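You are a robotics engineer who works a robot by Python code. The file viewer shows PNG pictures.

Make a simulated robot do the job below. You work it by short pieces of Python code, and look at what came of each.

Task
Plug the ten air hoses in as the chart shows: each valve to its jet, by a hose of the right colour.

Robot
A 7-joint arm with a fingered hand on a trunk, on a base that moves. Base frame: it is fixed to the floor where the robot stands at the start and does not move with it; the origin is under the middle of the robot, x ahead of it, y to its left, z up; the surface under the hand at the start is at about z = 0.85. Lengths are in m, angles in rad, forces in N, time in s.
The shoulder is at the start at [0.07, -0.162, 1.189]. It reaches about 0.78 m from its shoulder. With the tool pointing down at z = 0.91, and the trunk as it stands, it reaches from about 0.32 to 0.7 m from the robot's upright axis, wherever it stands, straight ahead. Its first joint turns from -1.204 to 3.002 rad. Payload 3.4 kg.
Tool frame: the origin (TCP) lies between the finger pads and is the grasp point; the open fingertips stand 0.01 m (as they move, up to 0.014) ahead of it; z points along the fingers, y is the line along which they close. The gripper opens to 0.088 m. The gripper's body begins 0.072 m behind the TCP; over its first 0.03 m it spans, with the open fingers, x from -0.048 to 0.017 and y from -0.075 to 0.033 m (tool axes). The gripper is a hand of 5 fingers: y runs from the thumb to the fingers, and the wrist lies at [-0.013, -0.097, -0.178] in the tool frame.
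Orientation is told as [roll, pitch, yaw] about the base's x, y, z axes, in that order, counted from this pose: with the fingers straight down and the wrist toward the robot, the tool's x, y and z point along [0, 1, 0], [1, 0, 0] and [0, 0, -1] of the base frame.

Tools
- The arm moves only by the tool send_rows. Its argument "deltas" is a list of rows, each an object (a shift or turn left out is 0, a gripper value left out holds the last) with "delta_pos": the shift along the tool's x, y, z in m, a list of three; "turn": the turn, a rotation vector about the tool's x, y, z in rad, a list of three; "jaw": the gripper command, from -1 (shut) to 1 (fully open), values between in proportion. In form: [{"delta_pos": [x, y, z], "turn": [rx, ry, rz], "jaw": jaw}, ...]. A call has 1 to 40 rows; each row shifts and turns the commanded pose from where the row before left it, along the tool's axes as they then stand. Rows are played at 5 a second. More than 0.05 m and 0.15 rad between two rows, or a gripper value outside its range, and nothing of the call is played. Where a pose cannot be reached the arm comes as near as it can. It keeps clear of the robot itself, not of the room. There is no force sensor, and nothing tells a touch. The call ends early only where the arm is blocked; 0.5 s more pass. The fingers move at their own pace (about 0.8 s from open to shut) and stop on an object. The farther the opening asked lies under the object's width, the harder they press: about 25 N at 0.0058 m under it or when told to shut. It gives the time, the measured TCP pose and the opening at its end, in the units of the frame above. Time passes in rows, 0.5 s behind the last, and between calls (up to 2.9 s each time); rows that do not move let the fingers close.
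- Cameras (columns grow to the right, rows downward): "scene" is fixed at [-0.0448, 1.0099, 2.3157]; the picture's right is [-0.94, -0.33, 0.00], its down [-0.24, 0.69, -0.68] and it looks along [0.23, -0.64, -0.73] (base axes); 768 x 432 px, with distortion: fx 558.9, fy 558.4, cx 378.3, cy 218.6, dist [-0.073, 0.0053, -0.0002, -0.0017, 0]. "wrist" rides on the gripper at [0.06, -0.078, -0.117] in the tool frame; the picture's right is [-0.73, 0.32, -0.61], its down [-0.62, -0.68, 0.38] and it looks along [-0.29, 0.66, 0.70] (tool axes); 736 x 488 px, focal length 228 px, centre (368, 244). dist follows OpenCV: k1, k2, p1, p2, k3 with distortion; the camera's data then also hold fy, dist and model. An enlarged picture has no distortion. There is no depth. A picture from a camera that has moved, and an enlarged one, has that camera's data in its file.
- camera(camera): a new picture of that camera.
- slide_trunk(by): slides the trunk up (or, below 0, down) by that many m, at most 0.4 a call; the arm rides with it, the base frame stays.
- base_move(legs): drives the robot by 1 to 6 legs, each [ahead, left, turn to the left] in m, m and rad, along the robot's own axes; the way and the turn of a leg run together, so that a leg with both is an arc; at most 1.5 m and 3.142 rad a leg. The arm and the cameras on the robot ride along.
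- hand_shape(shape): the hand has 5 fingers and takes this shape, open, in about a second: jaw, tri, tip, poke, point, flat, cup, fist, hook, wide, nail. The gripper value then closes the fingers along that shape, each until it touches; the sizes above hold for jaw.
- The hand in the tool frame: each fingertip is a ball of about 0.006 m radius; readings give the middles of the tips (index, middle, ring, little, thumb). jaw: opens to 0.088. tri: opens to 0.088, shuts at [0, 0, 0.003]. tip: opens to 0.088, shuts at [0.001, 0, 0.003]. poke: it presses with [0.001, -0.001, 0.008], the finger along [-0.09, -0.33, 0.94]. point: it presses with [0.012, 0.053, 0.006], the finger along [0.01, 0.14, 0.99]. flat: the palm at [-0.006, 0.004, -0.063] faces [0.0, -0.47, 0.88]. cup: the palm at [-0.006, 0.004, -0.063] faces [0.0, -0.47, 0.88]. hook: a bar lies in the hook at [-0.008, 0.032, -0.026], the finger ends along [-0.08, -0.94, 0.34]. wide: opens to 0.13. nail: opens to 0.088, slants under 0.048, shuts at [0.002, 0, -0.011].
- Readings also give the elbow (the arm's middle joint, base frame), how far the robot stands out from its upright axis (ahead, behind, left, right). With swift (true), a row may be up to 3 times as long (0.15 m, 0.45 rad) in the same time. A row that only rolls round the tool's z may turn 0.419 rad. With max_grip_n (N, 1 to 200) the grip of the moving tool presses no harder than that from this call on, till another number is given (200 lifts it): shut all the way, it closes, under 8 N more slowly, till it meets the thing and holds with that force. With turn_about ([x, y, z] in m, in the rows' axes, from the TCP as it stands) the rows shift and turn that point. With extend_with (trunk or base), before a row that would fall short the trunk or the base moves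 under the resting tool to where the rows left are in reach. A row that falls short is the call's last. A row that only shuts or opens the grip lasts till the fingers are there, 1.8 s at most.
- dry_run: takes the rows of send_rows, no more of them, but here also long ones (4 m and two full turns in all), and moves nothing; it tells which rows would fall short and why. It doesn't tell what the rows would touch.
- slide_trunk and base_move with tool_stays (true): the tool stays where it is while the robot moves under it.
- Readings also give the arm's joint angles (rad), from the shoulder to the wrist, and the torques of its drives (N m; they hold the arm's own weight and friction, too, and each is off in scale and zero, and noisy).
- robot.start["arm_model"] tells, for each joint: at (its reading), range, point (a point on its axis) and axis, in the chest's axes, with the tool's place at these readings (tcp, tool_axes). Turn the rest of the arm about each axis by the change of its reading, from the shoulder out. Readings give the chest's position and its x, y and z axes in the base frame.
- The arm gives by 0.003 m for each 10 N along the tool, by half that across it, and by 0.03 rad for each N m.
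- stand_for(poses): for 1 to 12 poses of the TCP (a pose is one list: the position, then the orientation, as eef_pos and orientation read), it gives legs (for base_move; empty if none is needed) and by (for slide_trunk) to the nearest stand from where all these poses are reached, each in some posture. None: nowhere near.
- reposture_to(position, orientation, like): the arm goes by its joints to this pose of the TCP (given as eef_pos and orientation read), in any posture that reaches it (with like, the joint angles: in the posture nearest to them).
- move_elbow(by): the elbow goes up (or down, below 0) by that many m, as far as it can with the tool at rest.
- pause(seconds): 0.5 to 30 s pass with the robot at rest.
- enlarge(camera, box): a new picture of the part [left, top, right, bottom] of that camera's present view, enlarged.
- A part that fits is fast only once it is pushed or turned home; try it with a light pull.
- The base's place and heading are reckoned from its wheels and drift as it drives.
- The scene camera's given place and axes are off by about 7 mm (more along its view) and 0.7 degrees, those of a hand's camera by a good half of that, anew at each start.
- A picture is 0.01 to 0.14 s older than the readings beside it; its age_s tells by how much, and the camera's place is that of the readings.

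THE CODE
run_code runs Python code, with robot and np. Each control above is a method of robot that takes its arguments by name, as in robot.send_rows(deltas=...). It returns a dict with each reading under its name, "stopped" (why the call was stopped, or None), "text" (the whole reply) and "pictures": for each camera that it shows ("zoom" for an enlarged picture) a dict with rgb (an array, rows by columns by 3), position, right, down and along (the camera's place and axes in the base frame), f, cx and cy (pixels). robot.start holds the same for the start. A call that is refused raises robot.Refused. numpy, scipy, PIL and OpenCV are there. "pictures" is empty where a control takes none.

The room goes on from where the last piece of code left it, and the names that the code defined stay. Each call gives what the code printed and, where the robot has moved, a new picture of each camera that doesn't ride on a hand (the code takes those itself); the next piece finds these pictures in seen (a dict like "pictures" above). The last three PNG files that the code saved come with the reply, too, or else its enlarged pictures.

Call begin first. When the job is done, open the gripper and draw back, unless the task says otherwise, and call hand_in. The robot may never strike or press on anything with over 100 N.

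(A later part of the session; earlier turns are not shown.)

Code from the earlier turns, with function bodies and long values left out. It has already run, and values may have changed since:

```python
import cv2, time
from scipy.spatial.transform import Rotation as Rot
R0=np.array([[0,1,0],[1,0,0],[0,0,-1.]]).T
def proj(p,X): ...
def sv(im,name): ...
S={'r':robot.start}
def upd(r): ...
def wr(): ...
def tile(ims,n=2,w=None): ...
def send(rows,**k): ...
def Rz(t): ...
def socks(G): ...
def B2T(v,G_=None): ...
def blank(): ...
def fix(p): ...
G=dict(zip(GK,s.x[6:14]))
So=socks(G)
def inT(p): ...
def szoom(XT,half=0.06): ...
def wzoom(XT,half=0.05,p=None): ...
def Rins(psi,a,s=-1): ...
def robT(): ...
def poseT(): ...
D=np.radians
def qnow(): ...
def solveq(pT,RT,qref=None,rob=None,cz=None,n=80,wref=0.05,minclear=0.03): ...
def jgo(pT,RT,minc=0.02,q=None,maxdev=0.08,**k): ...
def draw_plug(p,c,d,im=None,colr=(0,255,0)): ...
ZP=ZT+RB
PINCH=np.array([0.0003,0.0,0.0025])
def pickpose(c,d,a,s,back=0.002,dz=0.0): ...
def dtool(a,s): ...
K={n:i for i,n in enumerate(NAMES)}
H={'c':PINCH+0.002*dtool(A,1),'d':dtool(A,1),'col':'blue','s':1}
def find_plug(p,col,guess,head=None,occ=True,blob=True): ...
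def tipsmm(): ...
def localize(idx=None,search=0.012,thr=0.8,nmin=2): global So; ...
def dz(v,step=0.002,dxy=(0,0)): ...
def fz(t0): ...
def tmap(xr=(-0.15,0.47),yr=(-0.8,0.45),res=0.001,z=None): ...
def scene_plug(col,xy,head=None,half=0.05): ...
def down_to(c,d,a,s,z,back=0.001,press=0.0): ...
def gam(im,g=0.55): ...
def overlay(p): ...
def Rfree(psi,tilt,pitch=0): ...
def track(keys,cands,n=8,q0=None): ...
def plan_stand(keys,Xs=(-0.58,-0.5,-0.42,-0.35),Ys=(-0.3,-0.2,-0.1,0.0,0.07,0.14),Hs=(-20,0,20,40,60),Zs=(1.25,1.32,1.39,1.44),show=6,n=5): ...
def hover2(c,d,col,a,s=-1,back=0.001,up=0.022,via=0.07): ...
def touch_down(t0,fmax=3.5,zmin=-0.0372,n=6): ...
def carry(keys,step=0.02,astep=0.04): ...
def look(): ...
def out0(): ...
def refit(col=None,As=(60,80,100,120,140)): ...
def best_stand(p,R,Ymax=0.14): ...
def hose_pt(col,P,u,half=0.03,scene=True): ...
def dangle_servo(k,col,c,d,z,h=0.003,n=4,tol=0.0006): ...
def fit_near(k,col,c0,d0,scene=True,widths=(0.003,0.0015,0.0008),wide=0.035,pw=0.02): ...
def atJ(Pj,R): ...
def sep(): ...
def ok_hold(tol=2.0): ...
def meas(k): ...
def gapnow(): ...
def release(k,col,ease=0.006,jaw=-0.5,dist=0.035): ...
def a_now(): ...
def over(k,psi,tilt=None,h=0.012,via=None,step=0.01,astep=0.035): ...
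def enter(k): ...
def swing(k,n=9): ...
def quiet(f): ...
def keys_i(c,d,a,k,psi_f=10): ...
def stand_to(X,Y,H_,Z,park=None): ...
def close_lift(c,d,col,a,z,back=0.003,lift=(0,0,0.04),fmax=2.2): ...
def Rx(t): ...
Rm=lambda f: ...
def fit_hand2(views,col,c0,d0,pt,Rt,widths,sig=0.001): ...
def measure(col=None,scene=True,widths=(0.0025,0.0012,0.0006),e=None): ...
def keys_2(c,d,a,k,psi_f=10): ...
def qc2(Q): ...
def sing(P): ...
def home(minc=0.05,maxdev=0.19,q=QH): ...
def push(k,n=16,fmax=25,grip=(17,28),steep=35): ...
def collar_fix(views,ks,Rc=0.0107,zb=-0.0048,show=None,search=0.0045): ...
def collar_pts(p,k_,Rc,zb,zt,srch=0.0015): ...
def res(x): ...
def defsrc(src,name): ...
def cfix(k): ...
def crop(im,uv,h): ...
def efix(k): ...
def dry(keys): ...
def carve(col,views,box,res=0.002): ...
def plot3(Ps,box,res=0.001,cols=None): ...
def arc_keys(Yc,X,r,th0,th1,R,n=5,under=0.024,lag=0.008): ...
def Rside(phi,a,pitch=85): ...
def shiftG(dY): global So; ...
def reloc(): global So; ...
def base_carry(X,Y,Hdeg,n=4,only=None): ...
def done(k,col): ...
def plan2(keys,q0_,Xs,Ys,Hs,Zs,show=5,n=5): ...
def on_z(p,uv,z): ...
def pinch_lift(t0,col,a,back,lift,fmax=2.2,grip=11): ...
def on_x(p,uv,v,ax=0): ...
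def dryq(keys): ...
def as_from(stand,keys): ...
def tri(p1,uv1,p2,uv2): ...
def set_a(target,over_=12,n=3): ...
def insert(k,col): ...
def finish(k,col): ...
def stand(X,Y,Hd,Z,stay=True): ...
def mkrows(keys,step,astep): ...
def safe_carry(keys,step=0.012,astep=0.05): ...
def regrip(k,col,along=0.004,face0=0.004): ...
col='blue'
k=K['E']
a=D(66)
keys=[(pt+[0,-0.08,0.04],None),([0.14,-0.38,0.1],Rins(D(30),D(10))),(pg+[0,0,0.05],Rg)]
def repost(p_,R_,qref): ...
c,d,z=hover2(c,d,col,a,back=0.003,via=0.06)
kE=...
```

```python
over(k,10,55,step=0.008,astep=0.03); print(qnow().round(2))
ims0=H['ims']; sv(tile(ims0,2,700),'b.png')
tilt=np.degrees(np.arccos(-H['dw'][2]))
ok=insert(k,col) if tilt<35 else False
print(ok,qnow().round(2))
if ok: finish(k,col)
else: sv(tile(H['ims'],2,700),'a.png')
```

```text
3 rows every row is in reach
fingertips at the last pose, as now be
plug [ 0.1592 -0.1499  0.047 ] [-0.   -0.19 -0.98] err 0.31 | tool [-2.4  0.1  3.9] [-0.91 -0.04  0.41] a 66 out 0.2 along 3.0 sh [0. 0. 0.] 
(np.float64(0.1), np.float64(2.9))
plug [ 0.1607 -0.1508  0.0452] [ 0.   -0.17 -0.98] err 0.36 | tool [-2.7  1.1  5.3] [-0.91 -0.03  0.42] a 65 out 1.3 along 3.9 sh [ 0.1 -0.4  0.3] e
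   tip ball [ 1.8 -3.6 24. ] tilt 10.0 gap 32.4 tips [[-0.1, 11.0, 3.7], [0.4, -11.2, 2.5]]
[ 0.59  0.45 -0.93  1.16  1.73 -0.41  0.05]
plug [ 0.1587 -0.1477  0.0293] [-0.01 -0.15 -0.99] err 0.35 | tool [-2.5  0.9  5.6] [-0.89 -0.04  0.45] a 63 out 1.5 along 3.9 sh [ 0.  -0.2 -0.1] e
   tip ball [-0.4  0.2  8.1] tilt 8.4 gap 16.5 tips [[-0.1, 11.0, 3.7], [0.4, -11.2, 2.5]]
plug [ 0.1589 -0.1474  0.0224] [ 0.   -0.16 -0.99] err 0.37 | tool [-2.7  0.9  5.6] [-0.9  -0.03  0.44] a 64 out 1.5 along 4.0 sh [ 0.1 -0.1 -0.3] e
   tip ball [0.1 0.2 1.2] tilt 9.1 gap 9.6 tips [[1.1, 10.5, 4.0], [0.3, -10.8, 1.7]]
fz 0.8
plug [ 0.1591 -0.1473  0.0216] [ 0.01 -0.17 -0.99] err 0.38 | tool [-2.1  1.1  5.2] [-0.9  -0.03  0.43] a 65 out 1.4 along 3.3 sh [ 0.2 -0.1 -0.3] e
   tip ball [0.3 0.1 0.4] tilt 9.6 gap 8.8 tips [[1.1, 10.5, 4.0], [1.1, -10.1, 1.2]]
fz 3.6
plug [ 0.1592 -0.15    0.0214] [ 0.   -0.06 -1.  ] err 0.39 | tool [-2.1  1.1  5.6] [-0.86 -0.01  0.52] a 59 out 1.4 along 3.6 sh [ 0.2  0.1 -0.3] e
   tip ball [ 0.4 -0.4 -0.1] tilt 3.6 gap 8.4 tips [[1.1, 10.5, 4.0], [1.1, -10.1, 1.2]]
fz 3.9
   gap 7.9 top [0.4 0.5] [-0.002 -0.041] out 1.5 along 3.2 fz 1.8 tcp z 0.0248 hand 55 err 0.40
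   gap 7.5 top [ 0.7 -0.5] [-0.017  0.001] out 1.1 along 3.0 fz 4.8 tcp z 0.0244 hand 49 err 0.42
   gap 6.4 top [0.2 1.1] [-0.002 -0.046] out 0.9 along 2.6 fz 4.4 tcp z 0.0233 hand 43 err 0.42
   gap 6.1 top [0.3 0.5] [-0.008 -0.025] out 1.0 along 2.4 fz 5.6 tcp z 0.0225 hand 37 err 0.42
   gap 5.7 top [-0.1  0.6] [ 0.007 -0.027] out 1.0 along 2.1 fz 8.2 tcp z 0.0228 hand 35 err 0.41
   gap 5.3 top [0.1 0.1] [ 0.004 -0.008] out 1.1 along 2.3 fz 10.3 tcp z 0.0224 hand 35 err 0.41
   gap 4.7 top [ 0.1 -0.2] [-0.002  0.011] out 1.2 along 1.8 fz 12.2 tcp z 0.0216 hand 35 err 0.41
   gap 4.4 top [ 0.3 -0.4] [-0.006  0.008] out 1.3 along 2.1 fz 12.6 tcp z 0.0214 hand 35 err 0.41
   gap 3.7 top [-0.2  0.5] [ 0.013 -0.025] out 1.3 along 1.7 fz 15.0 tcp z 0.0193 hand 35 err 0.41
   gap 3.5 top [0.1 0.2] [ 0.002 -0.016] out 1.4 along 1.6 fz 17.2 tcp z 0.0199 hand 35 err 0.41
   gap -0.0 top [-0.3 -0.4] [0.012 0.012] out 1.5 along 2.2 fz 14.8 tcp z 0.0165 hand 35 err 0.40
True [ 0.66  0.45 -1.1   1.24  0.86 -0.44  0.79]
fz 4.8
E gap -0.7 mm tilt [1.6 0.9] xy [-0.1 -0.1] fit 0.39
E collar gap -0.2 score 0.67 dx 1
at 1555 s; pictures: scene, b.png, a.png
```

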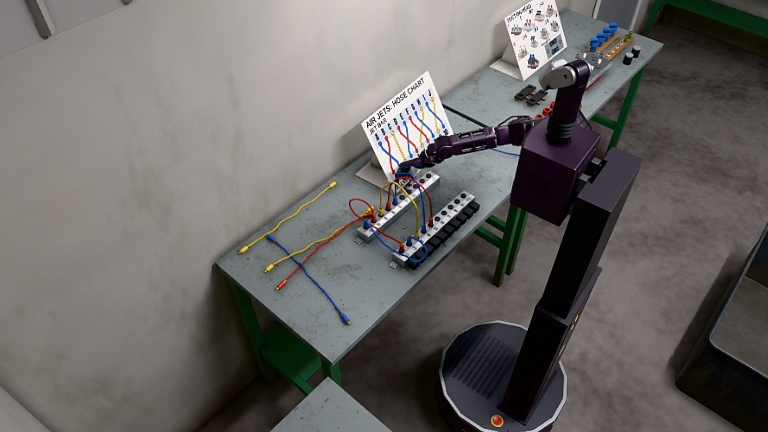

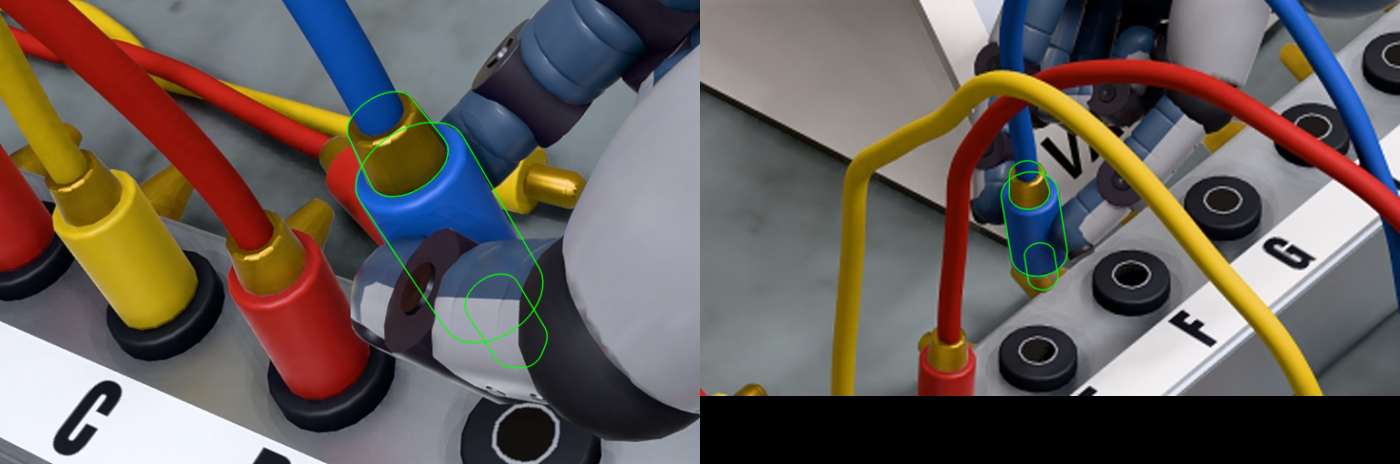

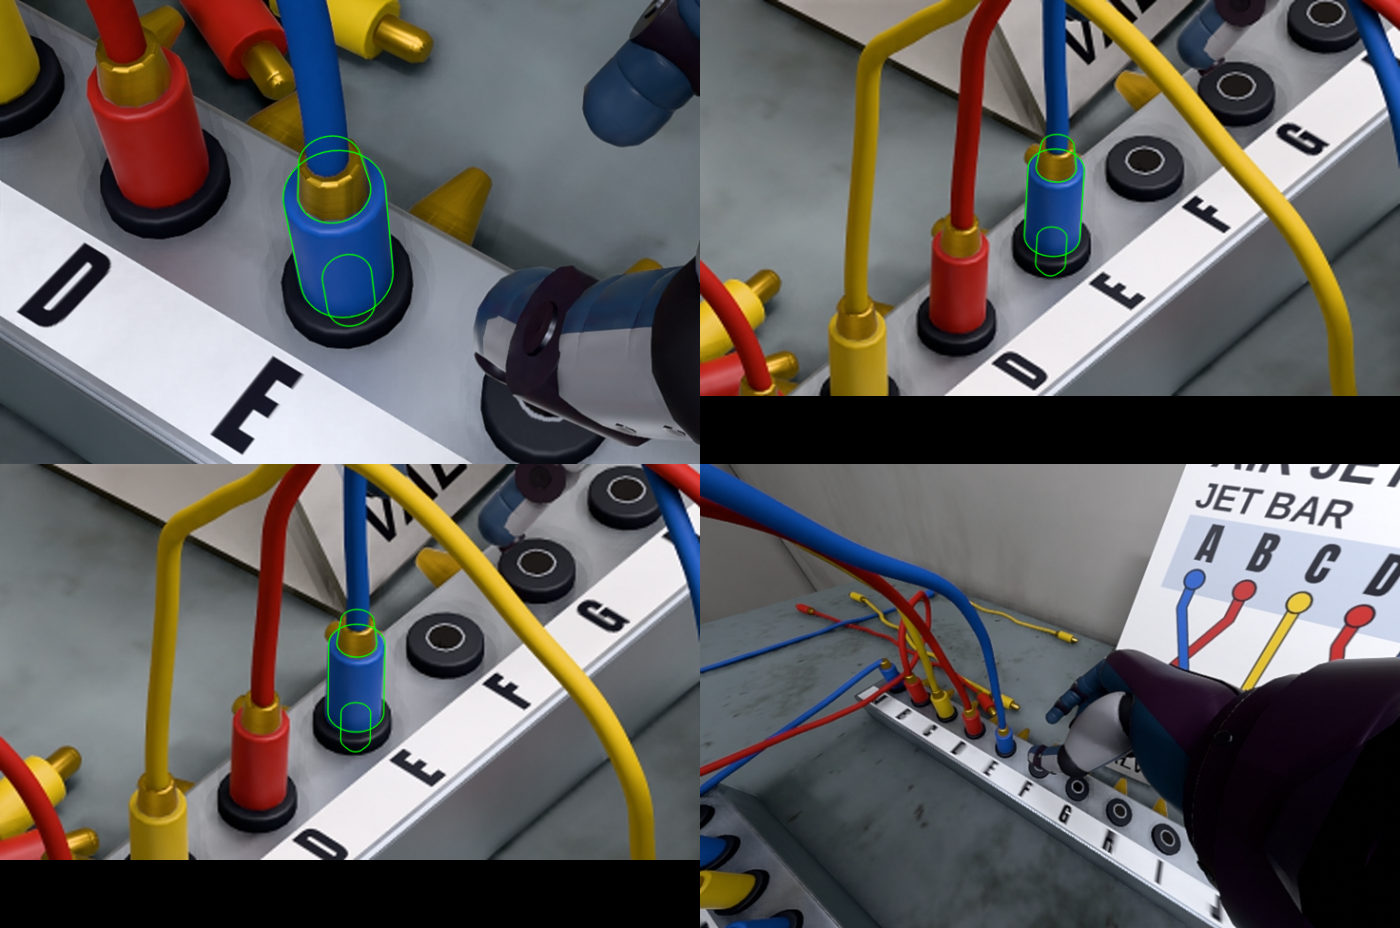

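```python
done(k,'blue')
pt,Rt=poseT()
safe_carry([(pt+[0,-0.08,0.04],None),([0.1,-0.35,0.26],Rins(D(10),D(20)))],step=0.025,astep=0.1); print(qnow().round(2))
sv(tmap((-0.12,0.48),(-0.25,0.45),0.0007),'a.png')
```

```text
[ 0.95  1.24 -0.98  2.1   1.17 -0.96  0.89]
at 1558 s; pictures: scene, a.png
```

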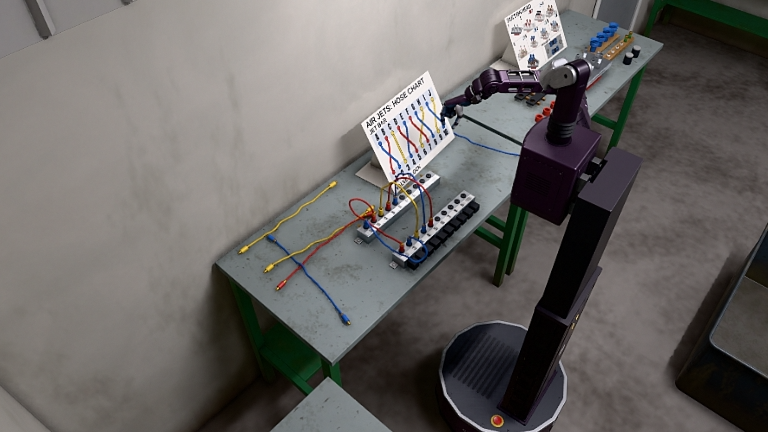

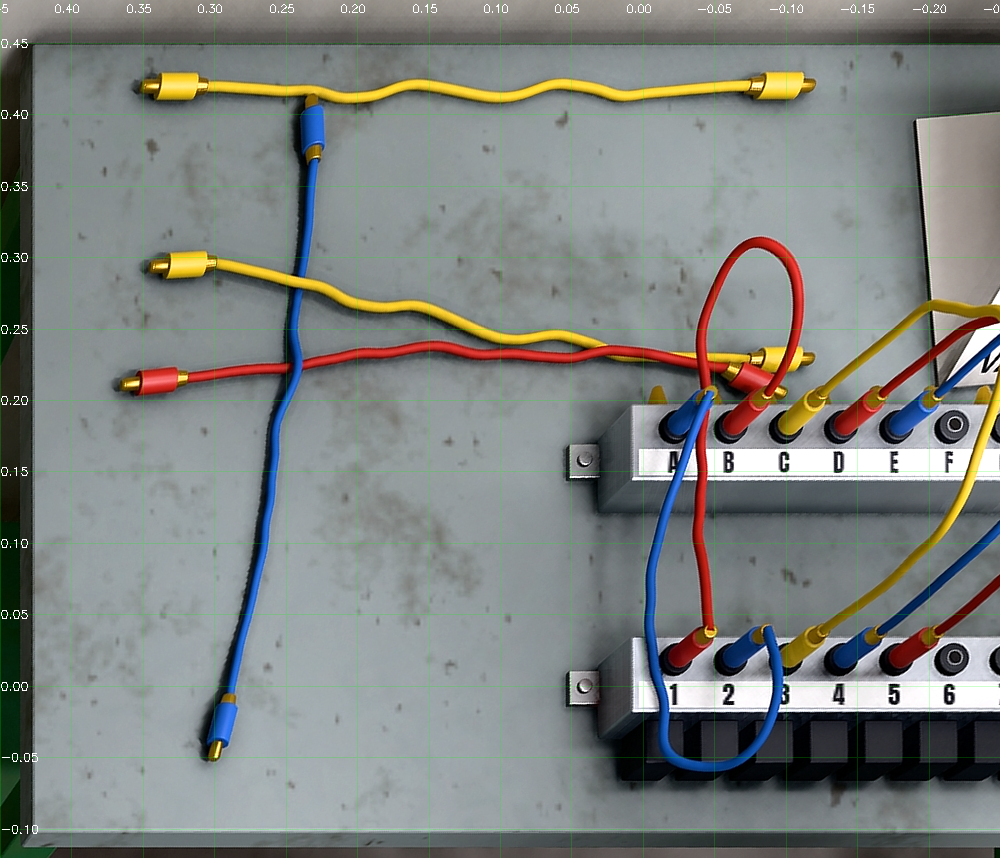

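```python
for hd_,c_ in ((130,[-0.03,-0.43,ZP]),(150,[-0.04,-0.47,ZP])):
  for a_ in (90,):
    d_=np.array([np.cos(D(hd_)),np.sin(D(hd_)),0]); pg,Rg=pickpose(np.array(c_),d_,D(a_),-1,0.003)
    kk=[(pg+[0,0,0.05],Rg),(pg,Rg),(pg+[0,0,0.03],Rg),(pg+[0,0.03,0.11],Rside(hd_-180,80)),([-0.02,-0.27,0.09],Rside(-60,45))]
    print(hd_,a_); st,Q=plan2(kk,[1.0,0.7,-2.2,1.0,1.7,-1.0,2.7],(-0.55,-0.48,-0.41,-0.35),(-0.25,-0.15,-0.05,0.05,0.14),(-20,0,20,40),(1.33,1.39,1.45),show=4)
blank()
```

```text
130 90
[-0.35  0.05] -20 1.39 score 4.74 worst 3.23 [ 1.24  0.5  -2.3   0.9   1.53 -1.25  2.69] [ 0.63  0.95 -1.16  1.23  2.2  -1.06  1.19]
[-0.35  0.05] -20 1.33 score 6.17 worst 4.27 [ 1.42  0.61 -2.33  1.17  1.51 -1.34  2.77] [ 0.65  1.07 -1.1   1.45  2.16 -1.08  1.37]
[-0.48 -0.05] 0 1.33 score 7.65 worst 5.14 [ 1.36  0.65 -2.26  0.97  1.67 -1.41  2.8 ] [ 0.54  1.11 -0.98  1.47  2.16 -0.85  1.55]
[-0.41 -0.05] 0 1.39 score 8.00 worst 5.26 [ 1.26  0.73 -2.31  1.17  1.59 -1.24  2.98] [ 0.16  1.11 -0.77  1.53  2.15 -0.76  1.39]
150 90
[-0.48 -0.15] 20 1.45 score 5.12 worst 3.53 [ 1.06  0.83 -2.34  1.05  1.55 -1.02  2.9 ] [-0.17  0.86 -0.31  1.37  1.97 -0.71  1.45]
[-0.48 -0.05] 0 1.33 score 5.20 worst 3.39 [ 1.43  0.77 -2.36  1.18  1.44 -1.26  2.65] [ 0.49  1.1  -0.9   1.47  2.12 -0.88  1.57]
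[-0.55 -0.15] 20 1.39 score 5.34 worst 3.50 [ 1.19  0.82 -2.29  0.92  1.62 -1.18  2.68] [ 0.16  1.05 -0.63  1.34  2.16 -0.69  1.53]
[-0.41 -0.05] -20 1.33 score 5.56 worst 3.94 [ 1.46  0.45 -2.37  1.28  1.39 -1.3   2.73] [ 0.91  0.89 -1.44  1.56  2.1  -0.81  1.62]
at 1558 s; pictures: n.png
```

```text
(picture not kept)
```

```python
col='yellow'; k=K['6']
c,d,hs=scene_plug(col,(0.295,0.32),D(90))
def Rup(psi,pitch,roll=0):
    "fingers swung forward, index on top; roll lifts the tool's +x"
    return Rz(D(psi))@Rot.from_rotvec([0,-D(pitch),0]).as_matrix()@R0@Rz(D(roll))
print(Rup(0,85,15).round(2))
a=D(85); pg,Rg=pickpose(c,d,a,1,0.002)
kA=[(pg+[0,0,0.06],Rg),(pg,Rg),([0.27,0.31,0.02],Rup(0,30,5)),([0.22,0.29,0.14],Rup(0,65,15)),([0.17,0.22,0.35],Rup(0,80,20)),([0.15,0.12,0.45],Rup(0,80,20))]
st,qs=plan_stand(kA,Xs=(-0.5,-0.42,-0.35),Ys=(0.0,0.07,0.14),Hs=(0,20,40,60,80),Zs=(1.25,1.32,1.39,1.44))
sv(draw_plug(hs,c,d),'a.png')
```

```text
scene plug [ 0.2944  0.321  -0.0381] [-0.056  0.998  0.   ] 0.18
[[ 0.02  0.08  1.  ]
 [ 0.97 -0.26  0.  ]
 [ 0.26  0.96 -0.09]]
here [40. 40. 40. 40. 40.]
[-0.42  0.07] 80 1.32 score 23.54 worst 20.00 [ 0.1   1.02  0.03  0.96  0.53 -0.9   1.06] [-0.05  0.34  1.21  2.51 -0.52 -1.    0.67]
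[-0.42  0.14] 80 1.32 score 24.46 worst 20.00 [-0.29  1.02  0.33  1.12  0.59 -0.87  1.03] [-0.38  0.32  1.51  2.51 -0.31 -0.97  0.88]
[-0.42  0.14] 60 1.39 score 25.26 worst 20.00 [ 0.57  0.7  -0.35  0.63  0.38 -0.69  0.89] [-0.27  0.26  0.78  2.51 -0.86 -0.87  1.19]
[-0.42  0.07] 80 1.39 score 25.27 worst 20.00 [ 0.35  0.88 -0.12  0.52  0.49 -0.63  0.93] [-0.32  0.18  1.09  2.5  -0.89 -0.89  1.18]
[-0.42  0.14] 60 1.32 score 25.32 worst 20.00 [ 0.52  0.92 -0.52  1.02  0.53 -0.91  1.08] [-0.08  0.44  0.85  2.51 -0.56 -1.09  0.85]
[-0.35  0.07] 80 1.39 score 26.04 worst 20.00 [-0.05  0.93 -0.07  1.14  0.35 -0.89  1.39] [-0.45 -0.01  0.95  2.51 -1.04 -0.97  1.23]
at 1558 s; pictures: a.png
```

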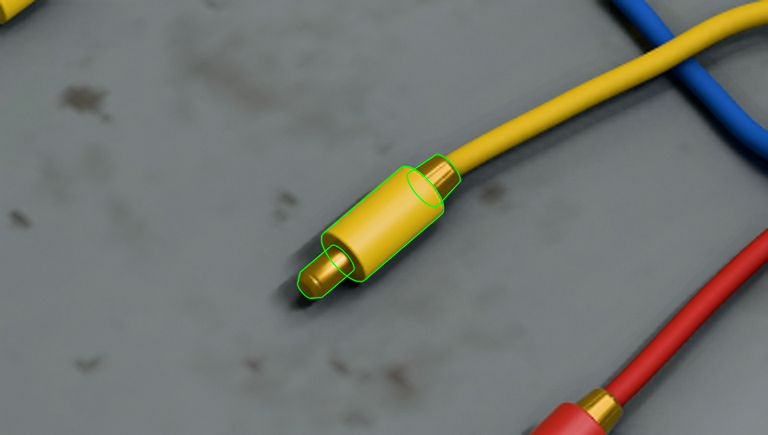

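```python
kA=[(pg+[0,0,0.06],Rg),(pg,Rg),([0.29,0.31,0.02],Rup(3,30,5)),([0.29,0.30,0.14],Rup(5,65,15)),([0.29,0.27,0.35],Rup(10,80,20)),([0.29,0.2,0.58],Rup(10,80,20))]
st,qs=plan_stand(kA,Xs=(-0.5,-0.45,-0.4,-0.35),Ys=(0.0,0.07,0.14),Hs=(20,35,50,65,80),Zs=(1.25,1.32,1.39,1.44))
cL=np.array([-0.04,-0.45,ZP]); dL=np.array([np.cos(D(-170)),np.sin(D(-170)),0]); pL,RL=pickpose(cL,dL,D(88),1,0.002)
kL=[([0.17,-0.54,0.58],Rup(10,80,20)),([0.17,-0.54,0.36],Rup(10,80,20)),([0.14,-0.45,0.22],Rup(35,70,20)),([0.06,-0.42,0.08],Rup(70,40,12)),(pL+[0,0,0.02],RL),(pL,RL)]
stL,qL=plan_stand(kL,Xs=(-0.66,-0.58,-0.5,-0.42),Ys=(-0.8,-0.7,-0.6,-0.5,-0.4),Hs=(0,20,40,60),Zs=(1.3,1.37,1.44))
blank()
```

```text
here [40. 40. 40. 40. 40.]
[-0.4   0.14] 50 1.32 score 2.10 worst 1.38 [ 0.58  0.53 -0.15  1.03  0.16 -1.06  0.79] [ 0.84  0.5   0.36  2.01 -0.38 -0.97  0.5 ]
[-0.35  0.  ] 65 1.32 score 2.24 worst 1.43 [ 0.75  0.08  0.86  1.03 -0.64 -0.98  0.38] [ 0.9   0.32  0.4   2.05 -0.71 -0.94  0.39]
[-0.45  0.14] 50 1.25 score 3.78 worst 2.60 [ 0.91  0.75 -0.71  0.86  0.57 -1.01  0.89] [ 1.09  0.8   0.04  1.68 -0.33 -0.99  0.79]
[-0.45  0.14] 65 1.25 score 4.11 worst 2.77 [ 0.53  1.12 -0.5   1.05  0.72 -0.98  1.01] [ 0.89  0.94  0.51  1.75 -0.21 -0.95  0.49]
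[-0.35  0.14] 50 1.39 score 4.47 worst 3.20 [ 0.58  0.71 -0.81  1.07  0.32 -0.9   1.34] [ 0.53  0.44  0.38  2.26 -0.48 -1.    0.64]
[-0.45  0.14] 80 1.32 score 5.04 worst 3.29 [-0.06  0.99  0.35  0.88  0.58 -0.83  0.78] [ 0.06  0.99  1.3   1.85 -0.13 -0.85  0.61]
here [2.76 3.01 2.71 2.58]
[-0.58 -0.6 ] 40 1.3 score 0.69 worst 0.38 [ 1.06  0.4   0.14  1.62 -0.48 -0.78  0.66] [ 1.03  0.83 -1.63  1.11 -0.94  0.65  1.89]
[-0.5 -0.4] 0 1.3 score 0.71 worst 0.44 [ 1.18  0.39 -0.48  1.69 -0.2  -0.84  1.1 ] [ 1.15  0.5  -1.82  1.21 -1.01  0.79  1.73]
[-0.58 -0.5 ] 20 1.3 score 0.78 worst 0.50 [ 1.15  0.4  -0.22  1.5  -0.38 -0.75  0.96] [ 1.11  0.57 -1.71  0.94 -0.89  0.82  1.69]
[-0.58 -0.4 ] 20 1.3 score 0.80 worst 0.52 [ 1.09  0.65 -0.16  1.53 -0.12 -0.67  0.92] [ 1.11  0.78 -1.78  1.   -0.75  0.87  1.49]
[-0.58 -0.7 ] 40 1.3 score 0.91 worst 0.60 [ 1.17  0.27 -0.05  1.4  -0.82 -0.78  0.95] [ 1.1   0.51 -1.68  0.77 -0.88  0.7   1.9 ]
[-0.5 -0.5] 0 1.3 score 0.95 worst 0.58 [ 1.24  0.17 -0.6   1.62 -0.42 -0.95  1.18] [ 1.14  0.26 -1.83  1.1  -1.09  0.74  1.91]
at 1558 s; pictures: n.png
```

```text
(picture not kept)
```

```python
print(S['r']['elbow'])
stand(-0.39,0.135,50,1.32,stay=False)
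hv=[(pg+[-0.03,0,0.14],Rg)]
print(dryq(hv+kA))
safe_carry(hv,step=0.03,astep=0.12); print(qnow().round(2))
z=wzoom(c,0.05); c2,d2,e_=find_plug(z,col,c,D(93),blob=True); print(c2,d2,e_)
sv(tile([draw_plug(z,c2,d2),wr()['rgb']],2),'a.png')
```

```text
[-0.1237, -0.6318, 1.3004]
base [-0.3913  0.136   0.8967] None
chest 1.320 [ 0.96  1.24 -0.99  2.1   1.17 -0.96  0.89] [0.062 0.38  0.222]
(True, 'every row is in reach')
[ 0.87  1.03 -1.02  1.48  0.61 -1.21  1.39]
[ 0.2895  0.331  -0.0381] [-0.068   0.9977  0.    ] 0.21636931011706306
at 1566 s; pictures: scene, a.png
```

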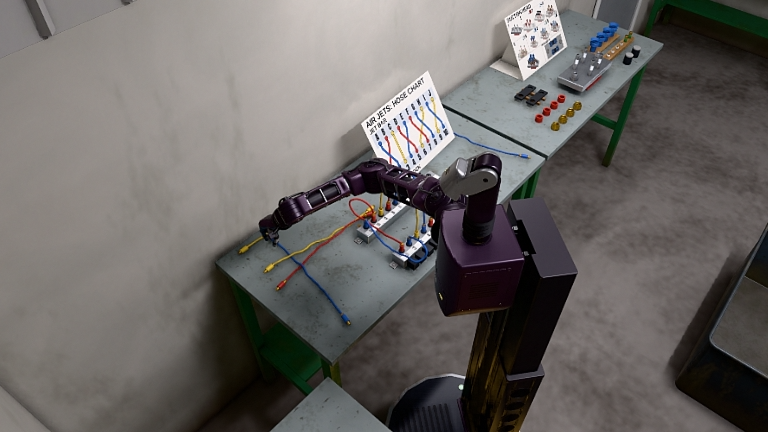

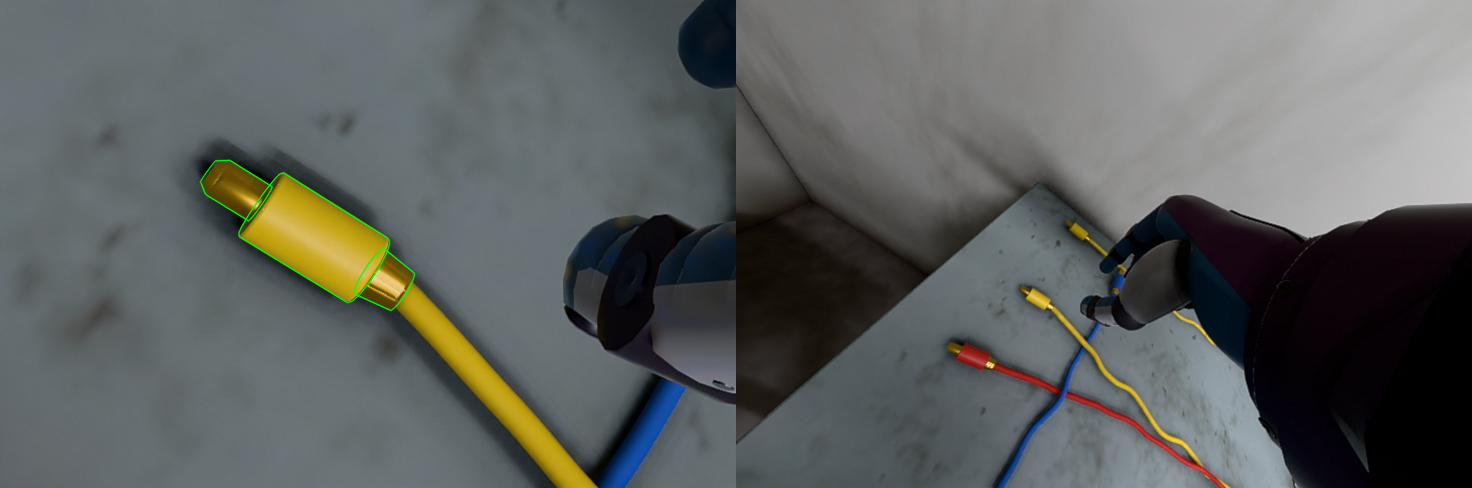

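```python
def shiftXY(v):
    global So
    w_=Rz(G['th'])@np.array([v[0],v[1],0]); G['x']+=w_[0]; G['y']+=w_[1]; So=socks(G)
shiftXY(c2-c)
def close_lift(c,d,col,a,z,back=0.003,lift=(0,0,0.04),fmax=2.2,s=-1):
    H['col']=col; t0=down_to(c,d,a,s,z,back=back); f,zt=touch_down(t0,fmax=fmax)
    if f>4: dz(0.0012); print(' eased %.1f'%fz(t0))
    send([{'jaw':-1},{}],max_grip_n=11); print(tipsmm())
    if sep()>0.027:
        send([{'jaw':-0.5}]); dz(0.0015); send([{'jaw':-1},{}]); print('again',tipsmm())
    if not 0.019<sep()<0.027: raise RuntimeError('nothing pinched')
    pt,Rt=poseT(); lift=np.array(lift,float); carry([(pt+[0,0,0.008],None)],step=0.004); carry([(pt+lift,None)],step=0.01)
    H.update(col=col,s=s,c=PINCH+back*dtool(a,s),d=dtool(a,s))
    if sep()<0.019: raise RuntimeError('lost')
    look(); print(out0())
send([{'jaw':-0.5}],max_grip_n=11)
c,d,z=hover2(c,d,col,a,s=1,back=0.002,via=0.06)
close_lift(c,d,col,a,z,back=0.002,lift=(0,0,0.02),s=1)
sv(tile([H['ims'][0],gam(szoom(poseT()[0],0.07)['rgb'])],2),'a.png')
```

```text
plug [ 0.2955  0.3212 -0.0381] [-0.07   0.998  0.   ] 0.18 q [ 0.78  0.8  -1.08  1.03  0.52 -0.87  1.37]
 z -0.0306 fz 1.1
 z -0.0333 fz 1.3
 z -0.0345 fz 0.1
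 z -0.0356 fz 2.1
 z -0.0360 fz 3.4
[[1.3, 9.5, 3.5], [-7.1, -2.0, -47.4], [-0.1, -11.9, 2.8]]
plug [ 0.2944  0.3243 -0.0167] [-0.15  0.98  0.08] err 0.16 | tool [ 2.8 -1.3  1.5] [ 1.   -0.09  0.01] a -89 out -1.1 along 2.6 sh [0. 0. 0.] 
(np.float64(0.8), np.float64(1.6))
at 1577 s; pictures: scene, a.png
```

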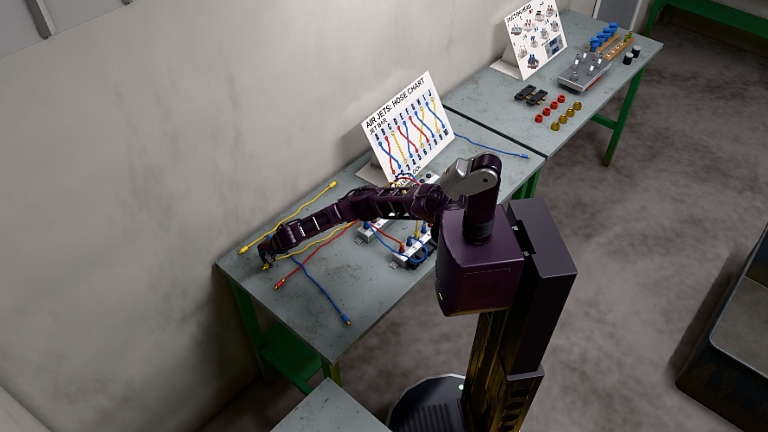

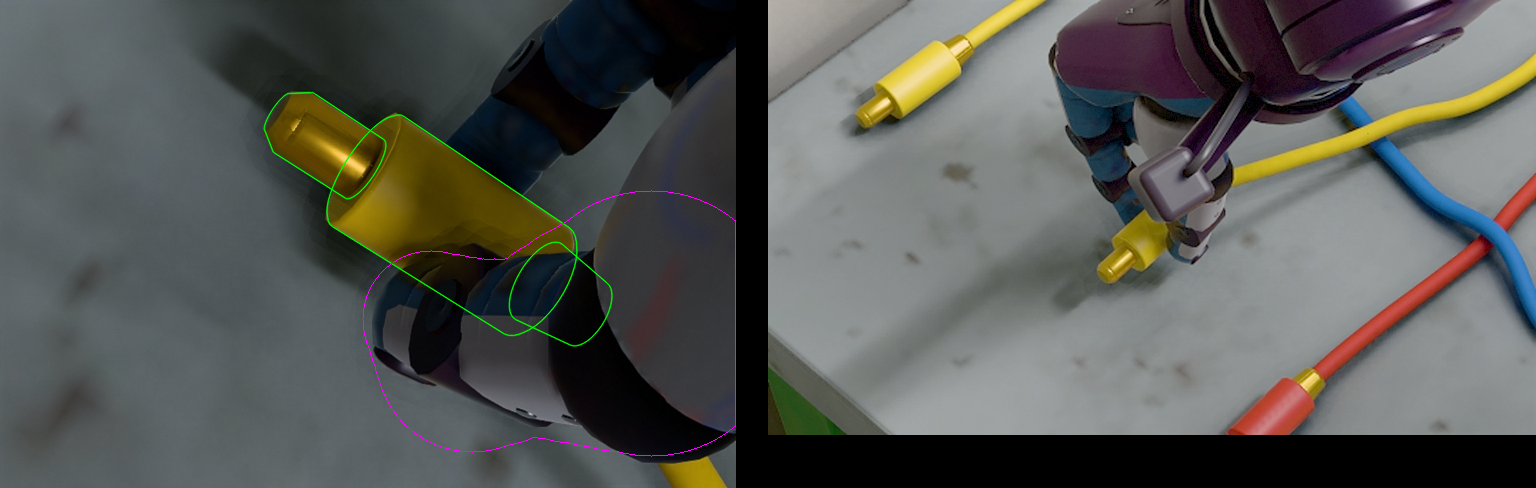

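```python
def elbowT(): return B2T(np.array(S['r']['elbow'])).round(3)
send([{'jaw':-1}],max_grip_n=14); print(elbowT())
safe_carry([([0.29,0.31,0.03],Rup(3,30,8))]); print(elbowT(),qnow().round(2)); look()
safe_carry([([0.29,0.30,0.15],Rup(5,62,18))]); print(elbowT(),qnow().round(2)); look()
sv(tile([H['ims'][0],gam(szoom([0.25,0.15,0.05],0.2)['rgb'])],2),'a.png')
```

```text
[0.05  0.096 0.265]
[0.039 0.078 0.251] [ 0.68  0.79 -1.12  1.28 -0.2  -1.26  1.94]
plug [0.2921 0.3105 0.0307] [ 0.12  0.99 -0.04] err 0.12 | tool [1.5 0.5 3. ] [ 0.99 -0.02  0.12] a -83 out 0.3 along 1.2 sh [0. 0. 0.] 
[-0.006  0.06   0.197] [ 0.39  0.67 -0.63  1.46 -0.96 -1.41  1.99]
plug [0.2915 0.3037 0.1463] [0.1  0.96 0.27] err 0.14 | tool [ 3.  -0.2  3.3] [1.   0.01 0.03] a -88 out 0.7 along 2.7 sh [0. 0. 0.]
at 1583 s; pictures: scene, a.png
```

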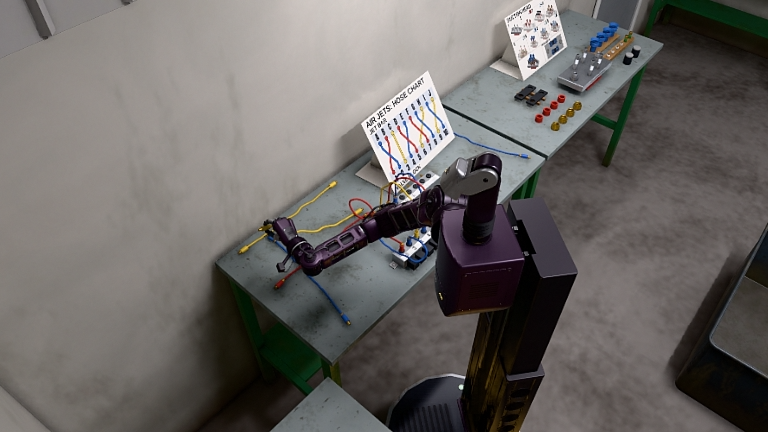

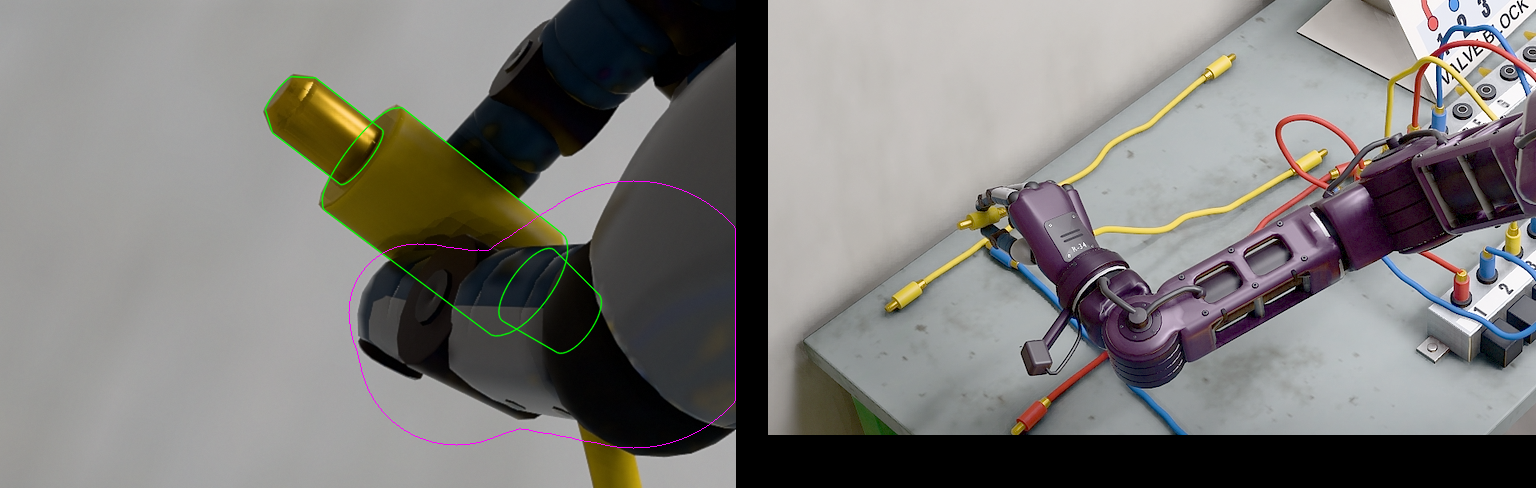

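```python
safe_carry([([0.29,0.27,0.33],Rup(22,75,20))]); print(elbowT(),qnow().round(2)); look(); a1=gam(szoom([0.27,0.15,0.15],0.22)['rgb'])
safe_carry([([0.28,0.22,0.58],Rup(20,80,20))]); print(elbowT(),qnow().round(2)); look()
sv(tile([a1,gam(szoom([0.27,0.15,0.35],0.28)['rgb']),wr()['rgb']],2),'a.png')
```

```text
[ 0.007 -0.026  0.239] [ 0.16  0.91 -0.18  1.95 -0.88 -1.1   1.83]
plug [0.2898 0.2742 0.329 ] [-0.24  0.93  0.29] err 0.15 | tool [ 2.7 -0.9  3.3] [ 1.   -0.03  0.04] a -87 out 0.7 along 2.5 sh [0. 0. 0.] 
[ 0.067 -0.029  0.355] [ 0.68  1.21 -0.1   2.11 -0.24 -1.24  1.35]
plug [0.2813 0.2229 0.5762] [-0.21  0.95  0.23] err 0.17 | tool [ 1.1 -1.   3.3] [ 0.99 -0.09  0.08] a -85 out 0.8 along 1.0 sh [0. 0. 0.]
at 1593 s; pictures: scene, a.png
```

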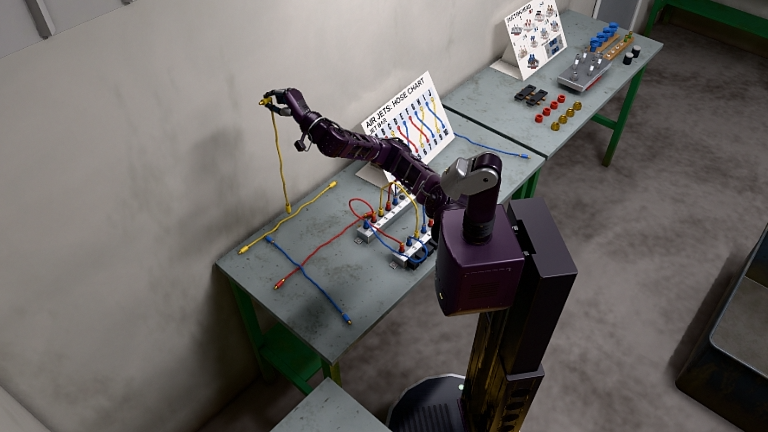

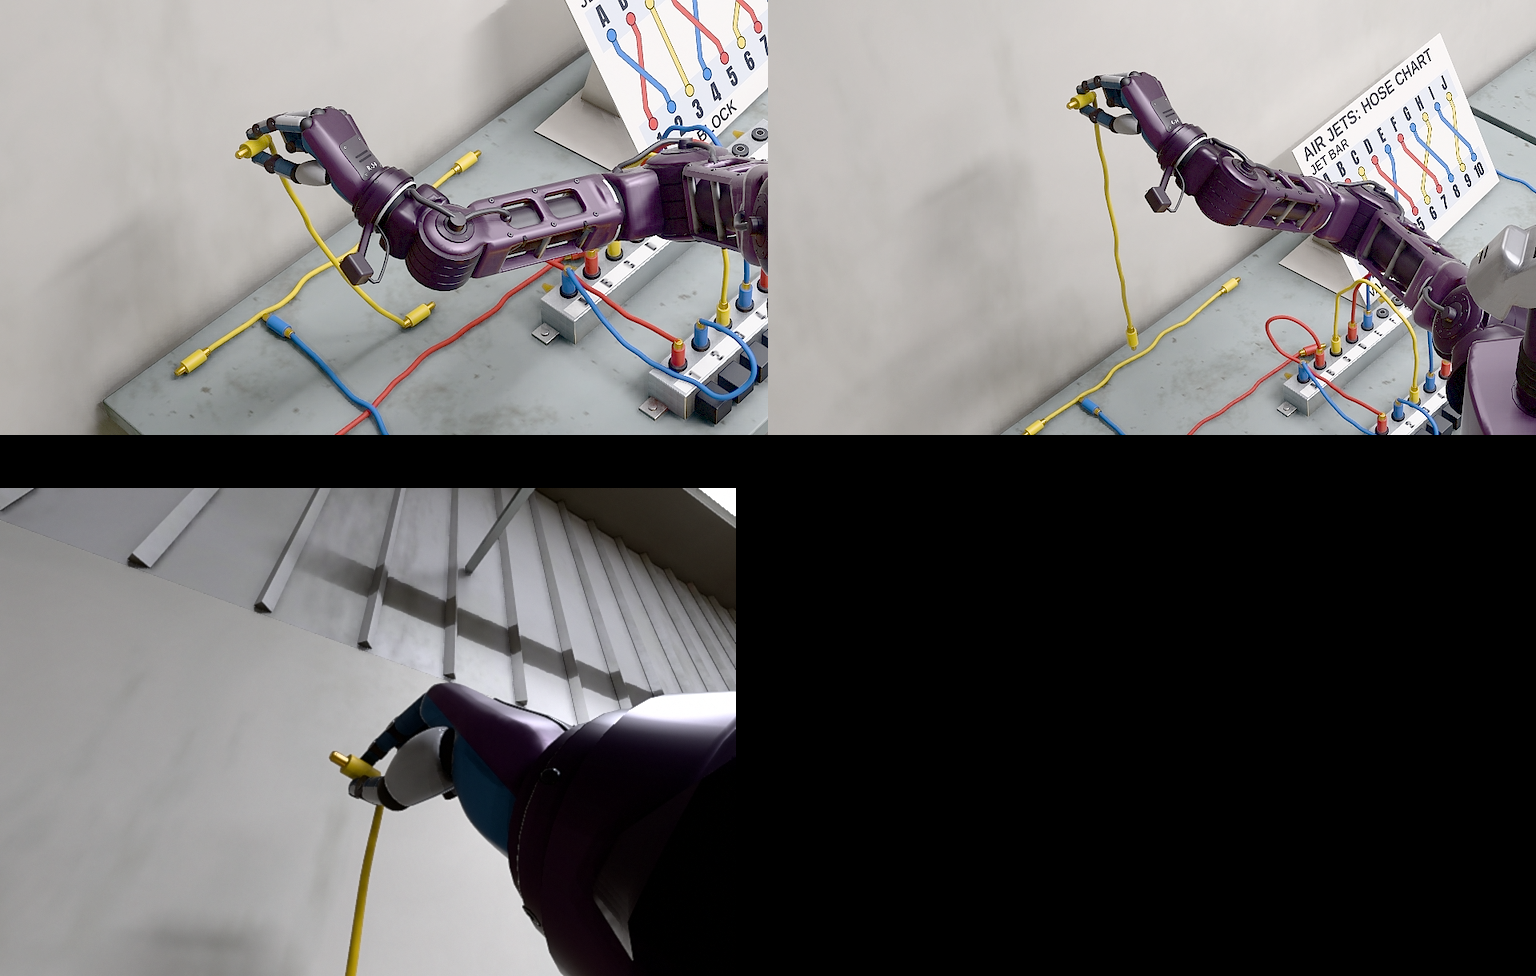

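```python
pt,Rt=poseT()
w=inT(fix(wr())); s_=szoom(pt+[0,-0.02,-0.03],0.08)
P=carve('yellow',[w,szoom(pt+[0,-0.02,-0.15],0.22)],[(0.2,0.4),(0.08,0.28),(0.2,0.62)],0.002)
sv(gam(s_['rgb']),'a.png'); sv(plot3([P],[(0.2,0.4),(0.08,0.28),(0.2,0.62)],0.001),'b.png')
```

```text
at 1593 s; pictures: a.png, b.png
```

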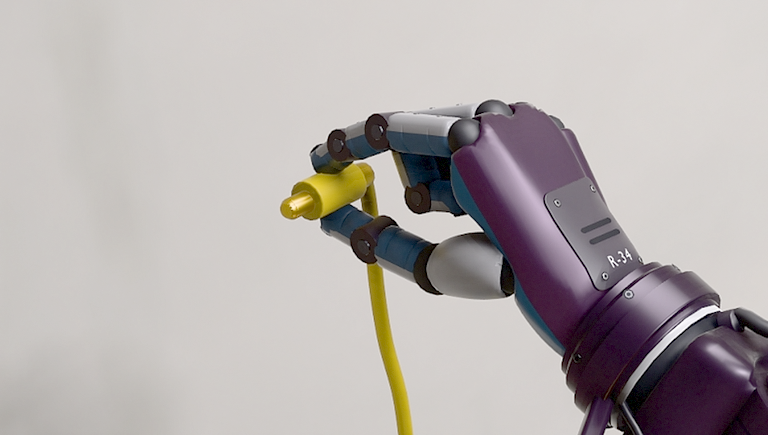

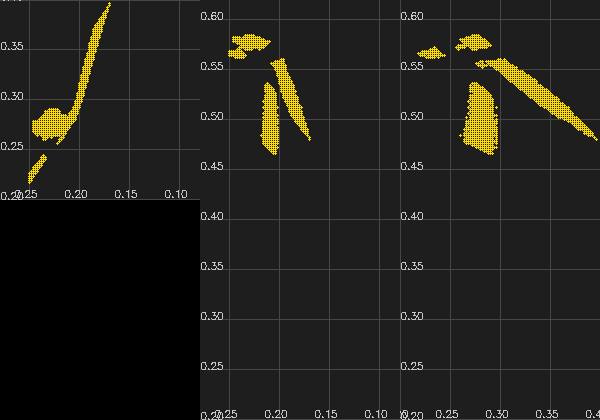

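```python
cL=np.array([-0.02,-0.45,ZP]); dL=np.array([np.cos(D(-145)),np.sin(D(-145)),0]); pL,RL=pickpose(cL,dL,D(86),1,0.002)
kL=[([0.17,-0.6,0.58],Rup(0,80,20)),([0.17,-0.6,0.38],Rup(10,80,20)),([0.13,-0.53,0.24],Rup(35,70,15)),([0.05,-0.47,0.1],Rup(75,35,5)),(pL+[0,0,0.02],RL),(pL,RL)]
stL,qL=plan2(kL,qnow(),(-0.66,-0.58,-0.5,-0.42),(-0.8,-0.7,-0.6,-0.5,-0.4),(0,15,30,45),(1.32,),show=6)
x,y,h=robT(); print(Rz(-h)[:2,:2]@(poseT()[0][:2]-[x,y]),np.degrees(h))
blank()
```

```text
[-0.5 -0.4] 15 1.32 score 1.53 worst 0.97 [ 1.    0.93 -0.4   1.88 -0.25 -1.01  1.31] [ 1.11  0.61 -1.84  0.96 -0.84  1.08  1.24]
[-0.5 -0.5] 15 1.32 score 1.82 worst 1.33 [ 1.14  0.69 -0.59  1.88 -0.42 -1.2   1.28] [ 1.14  0.35 -1.9   0.82 -0.79  1.04  1.34]
[-0.42 -0.4 ] 0 1.32 score 2.31 worst 1.69 [ 1.11  0.69 -0.57  2.07 -0.24 -1.18  1.27] [ 1.17  0.43 -1.97  1.23 -0.96  0.94  1.43]
[-0.5 -0.5] 30 1.32 score 3.16 worst 2.27 [ 0.89  1.04 -0.29  2.03 -0.33 -1.25  1.28] [ 0.96  0.77 -1.56  1.13 -1.03  0.99  1.49]
[-0.5 -0.4] 0 1.32 score 3.62 worst 3.04 [ 1.19  0.57 -0.63  1.71 -0.34 -0.94  1.33] [ 1.15  0.12 -2.08  0.5  -0.62  1.25  1.07]
[-0.5 -0.6] 30 1.32 score 3.77 worst 3.03 [ 1.12  0.78 -0.56  1.94 -0.52 -1.38  1.23] [ 1.1   0.48 -1.8   0.89 -0.83  0.93  1.5 ]
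[ 0.4899 -0.4602] 51.31749137384662
at 1593 s; pictures: n.png
```

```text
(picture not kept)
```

```python
base_carry(-0.49,-0.38,19,n=4); upd(robot.pause(seconds=2.0)); print(sep(),qnow().round(2))
print(dryq(kL))
safe_carry([([0.16,-0.58,0.46],Rup(5,75,20))]); print(qnow().round(2))
pt,Rt=poseT(); s_=szoom(pt+[0,0,-0.15],0.3); im=gam(s_['rgb']).copy()
for q_ in proj(s_,pt+np.array(S['r']['fingertips'])[[0,4]]@Rt.T): cv2.circle(im,tuple(q_.round().astype(int).tolist()),2,(255,0,255),-1)
sv(im,'a.png')
```

```text
base [-0.495 -0.372  0.321] tool [ 0.113 -0.659  0.578] aim [ 0.123 -0.656] None
0.021213674834879508 [ 0.67  1.21 -0.1   2.11 -0.24 -1.23  1.35]
(True, 'every row is in reach')
[ 0.41  1.06 -0.11  2.05 -0.37 -0.91  1.55]
at 1603 s; pictures: scene, a.png
```

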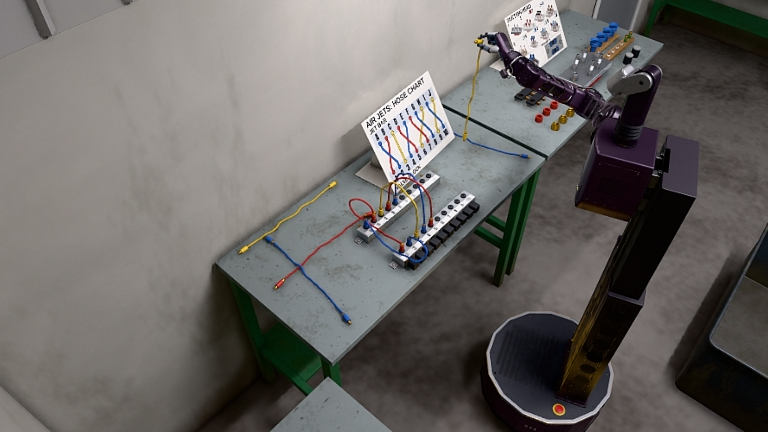

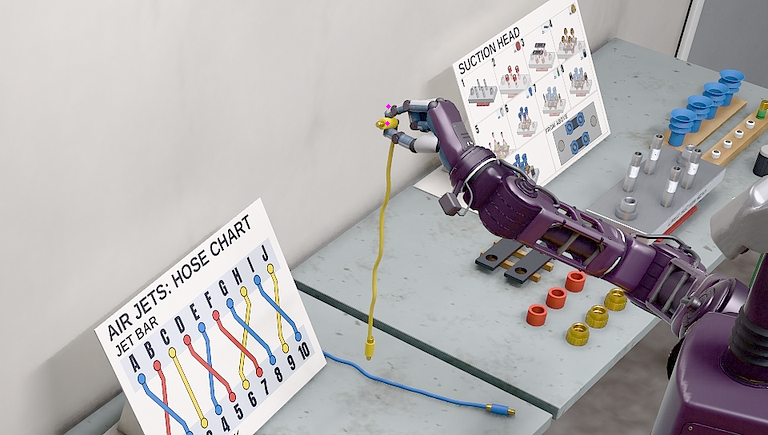

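```python
shiftXY([0.005,-0.012])
cL=np.array([-0.04,-0.44,ZP]); pL,RL=pickpose(cL,dL,D(86),1,0.002)
kL=[([0.185,-0.575,0.385],Rup(5,75,20)),([0.17,-0.52,0.35],Rup(15,75,20)),([0.14,-0.46,0.26],Rup(35,70,15)),([0.07,-0.43,0.12],Rup(75,35,5)),(pL+[0,0,0.04],RL)]
print(dryq(kL+[(pL,RL)]))
safe_carry(kL[:3],step=0.01); a1=gam(szoom([0.12,-0.52,0.05],0.16)['rgb'])
safe_carry(kL[3:],step=0.01); print(qnow().round(2)); look()
sv(tile([a1,gam(szoom([0.08,-0.5,0.0],0.14)['rgb']),overlay(inT(fix(wr()))),H['ims'][0]],2),'a.png')
```

```text
(True, 'every row is in reach')
[ 0.81  0.87 -1.22  1.32 -1.3   1.26  1.51]
plug [-0.0382 -0.4435 -0.0004] [-0.82 -0.58 -0.03] err 0.13 | tool [ 2.4 -1.   3.6] [ 1.   -0.01  0.09] a -85 out 0.9 along 2.2 sh [0. 0. 0.]
at 1624 s; pictures: scene, a.png
```

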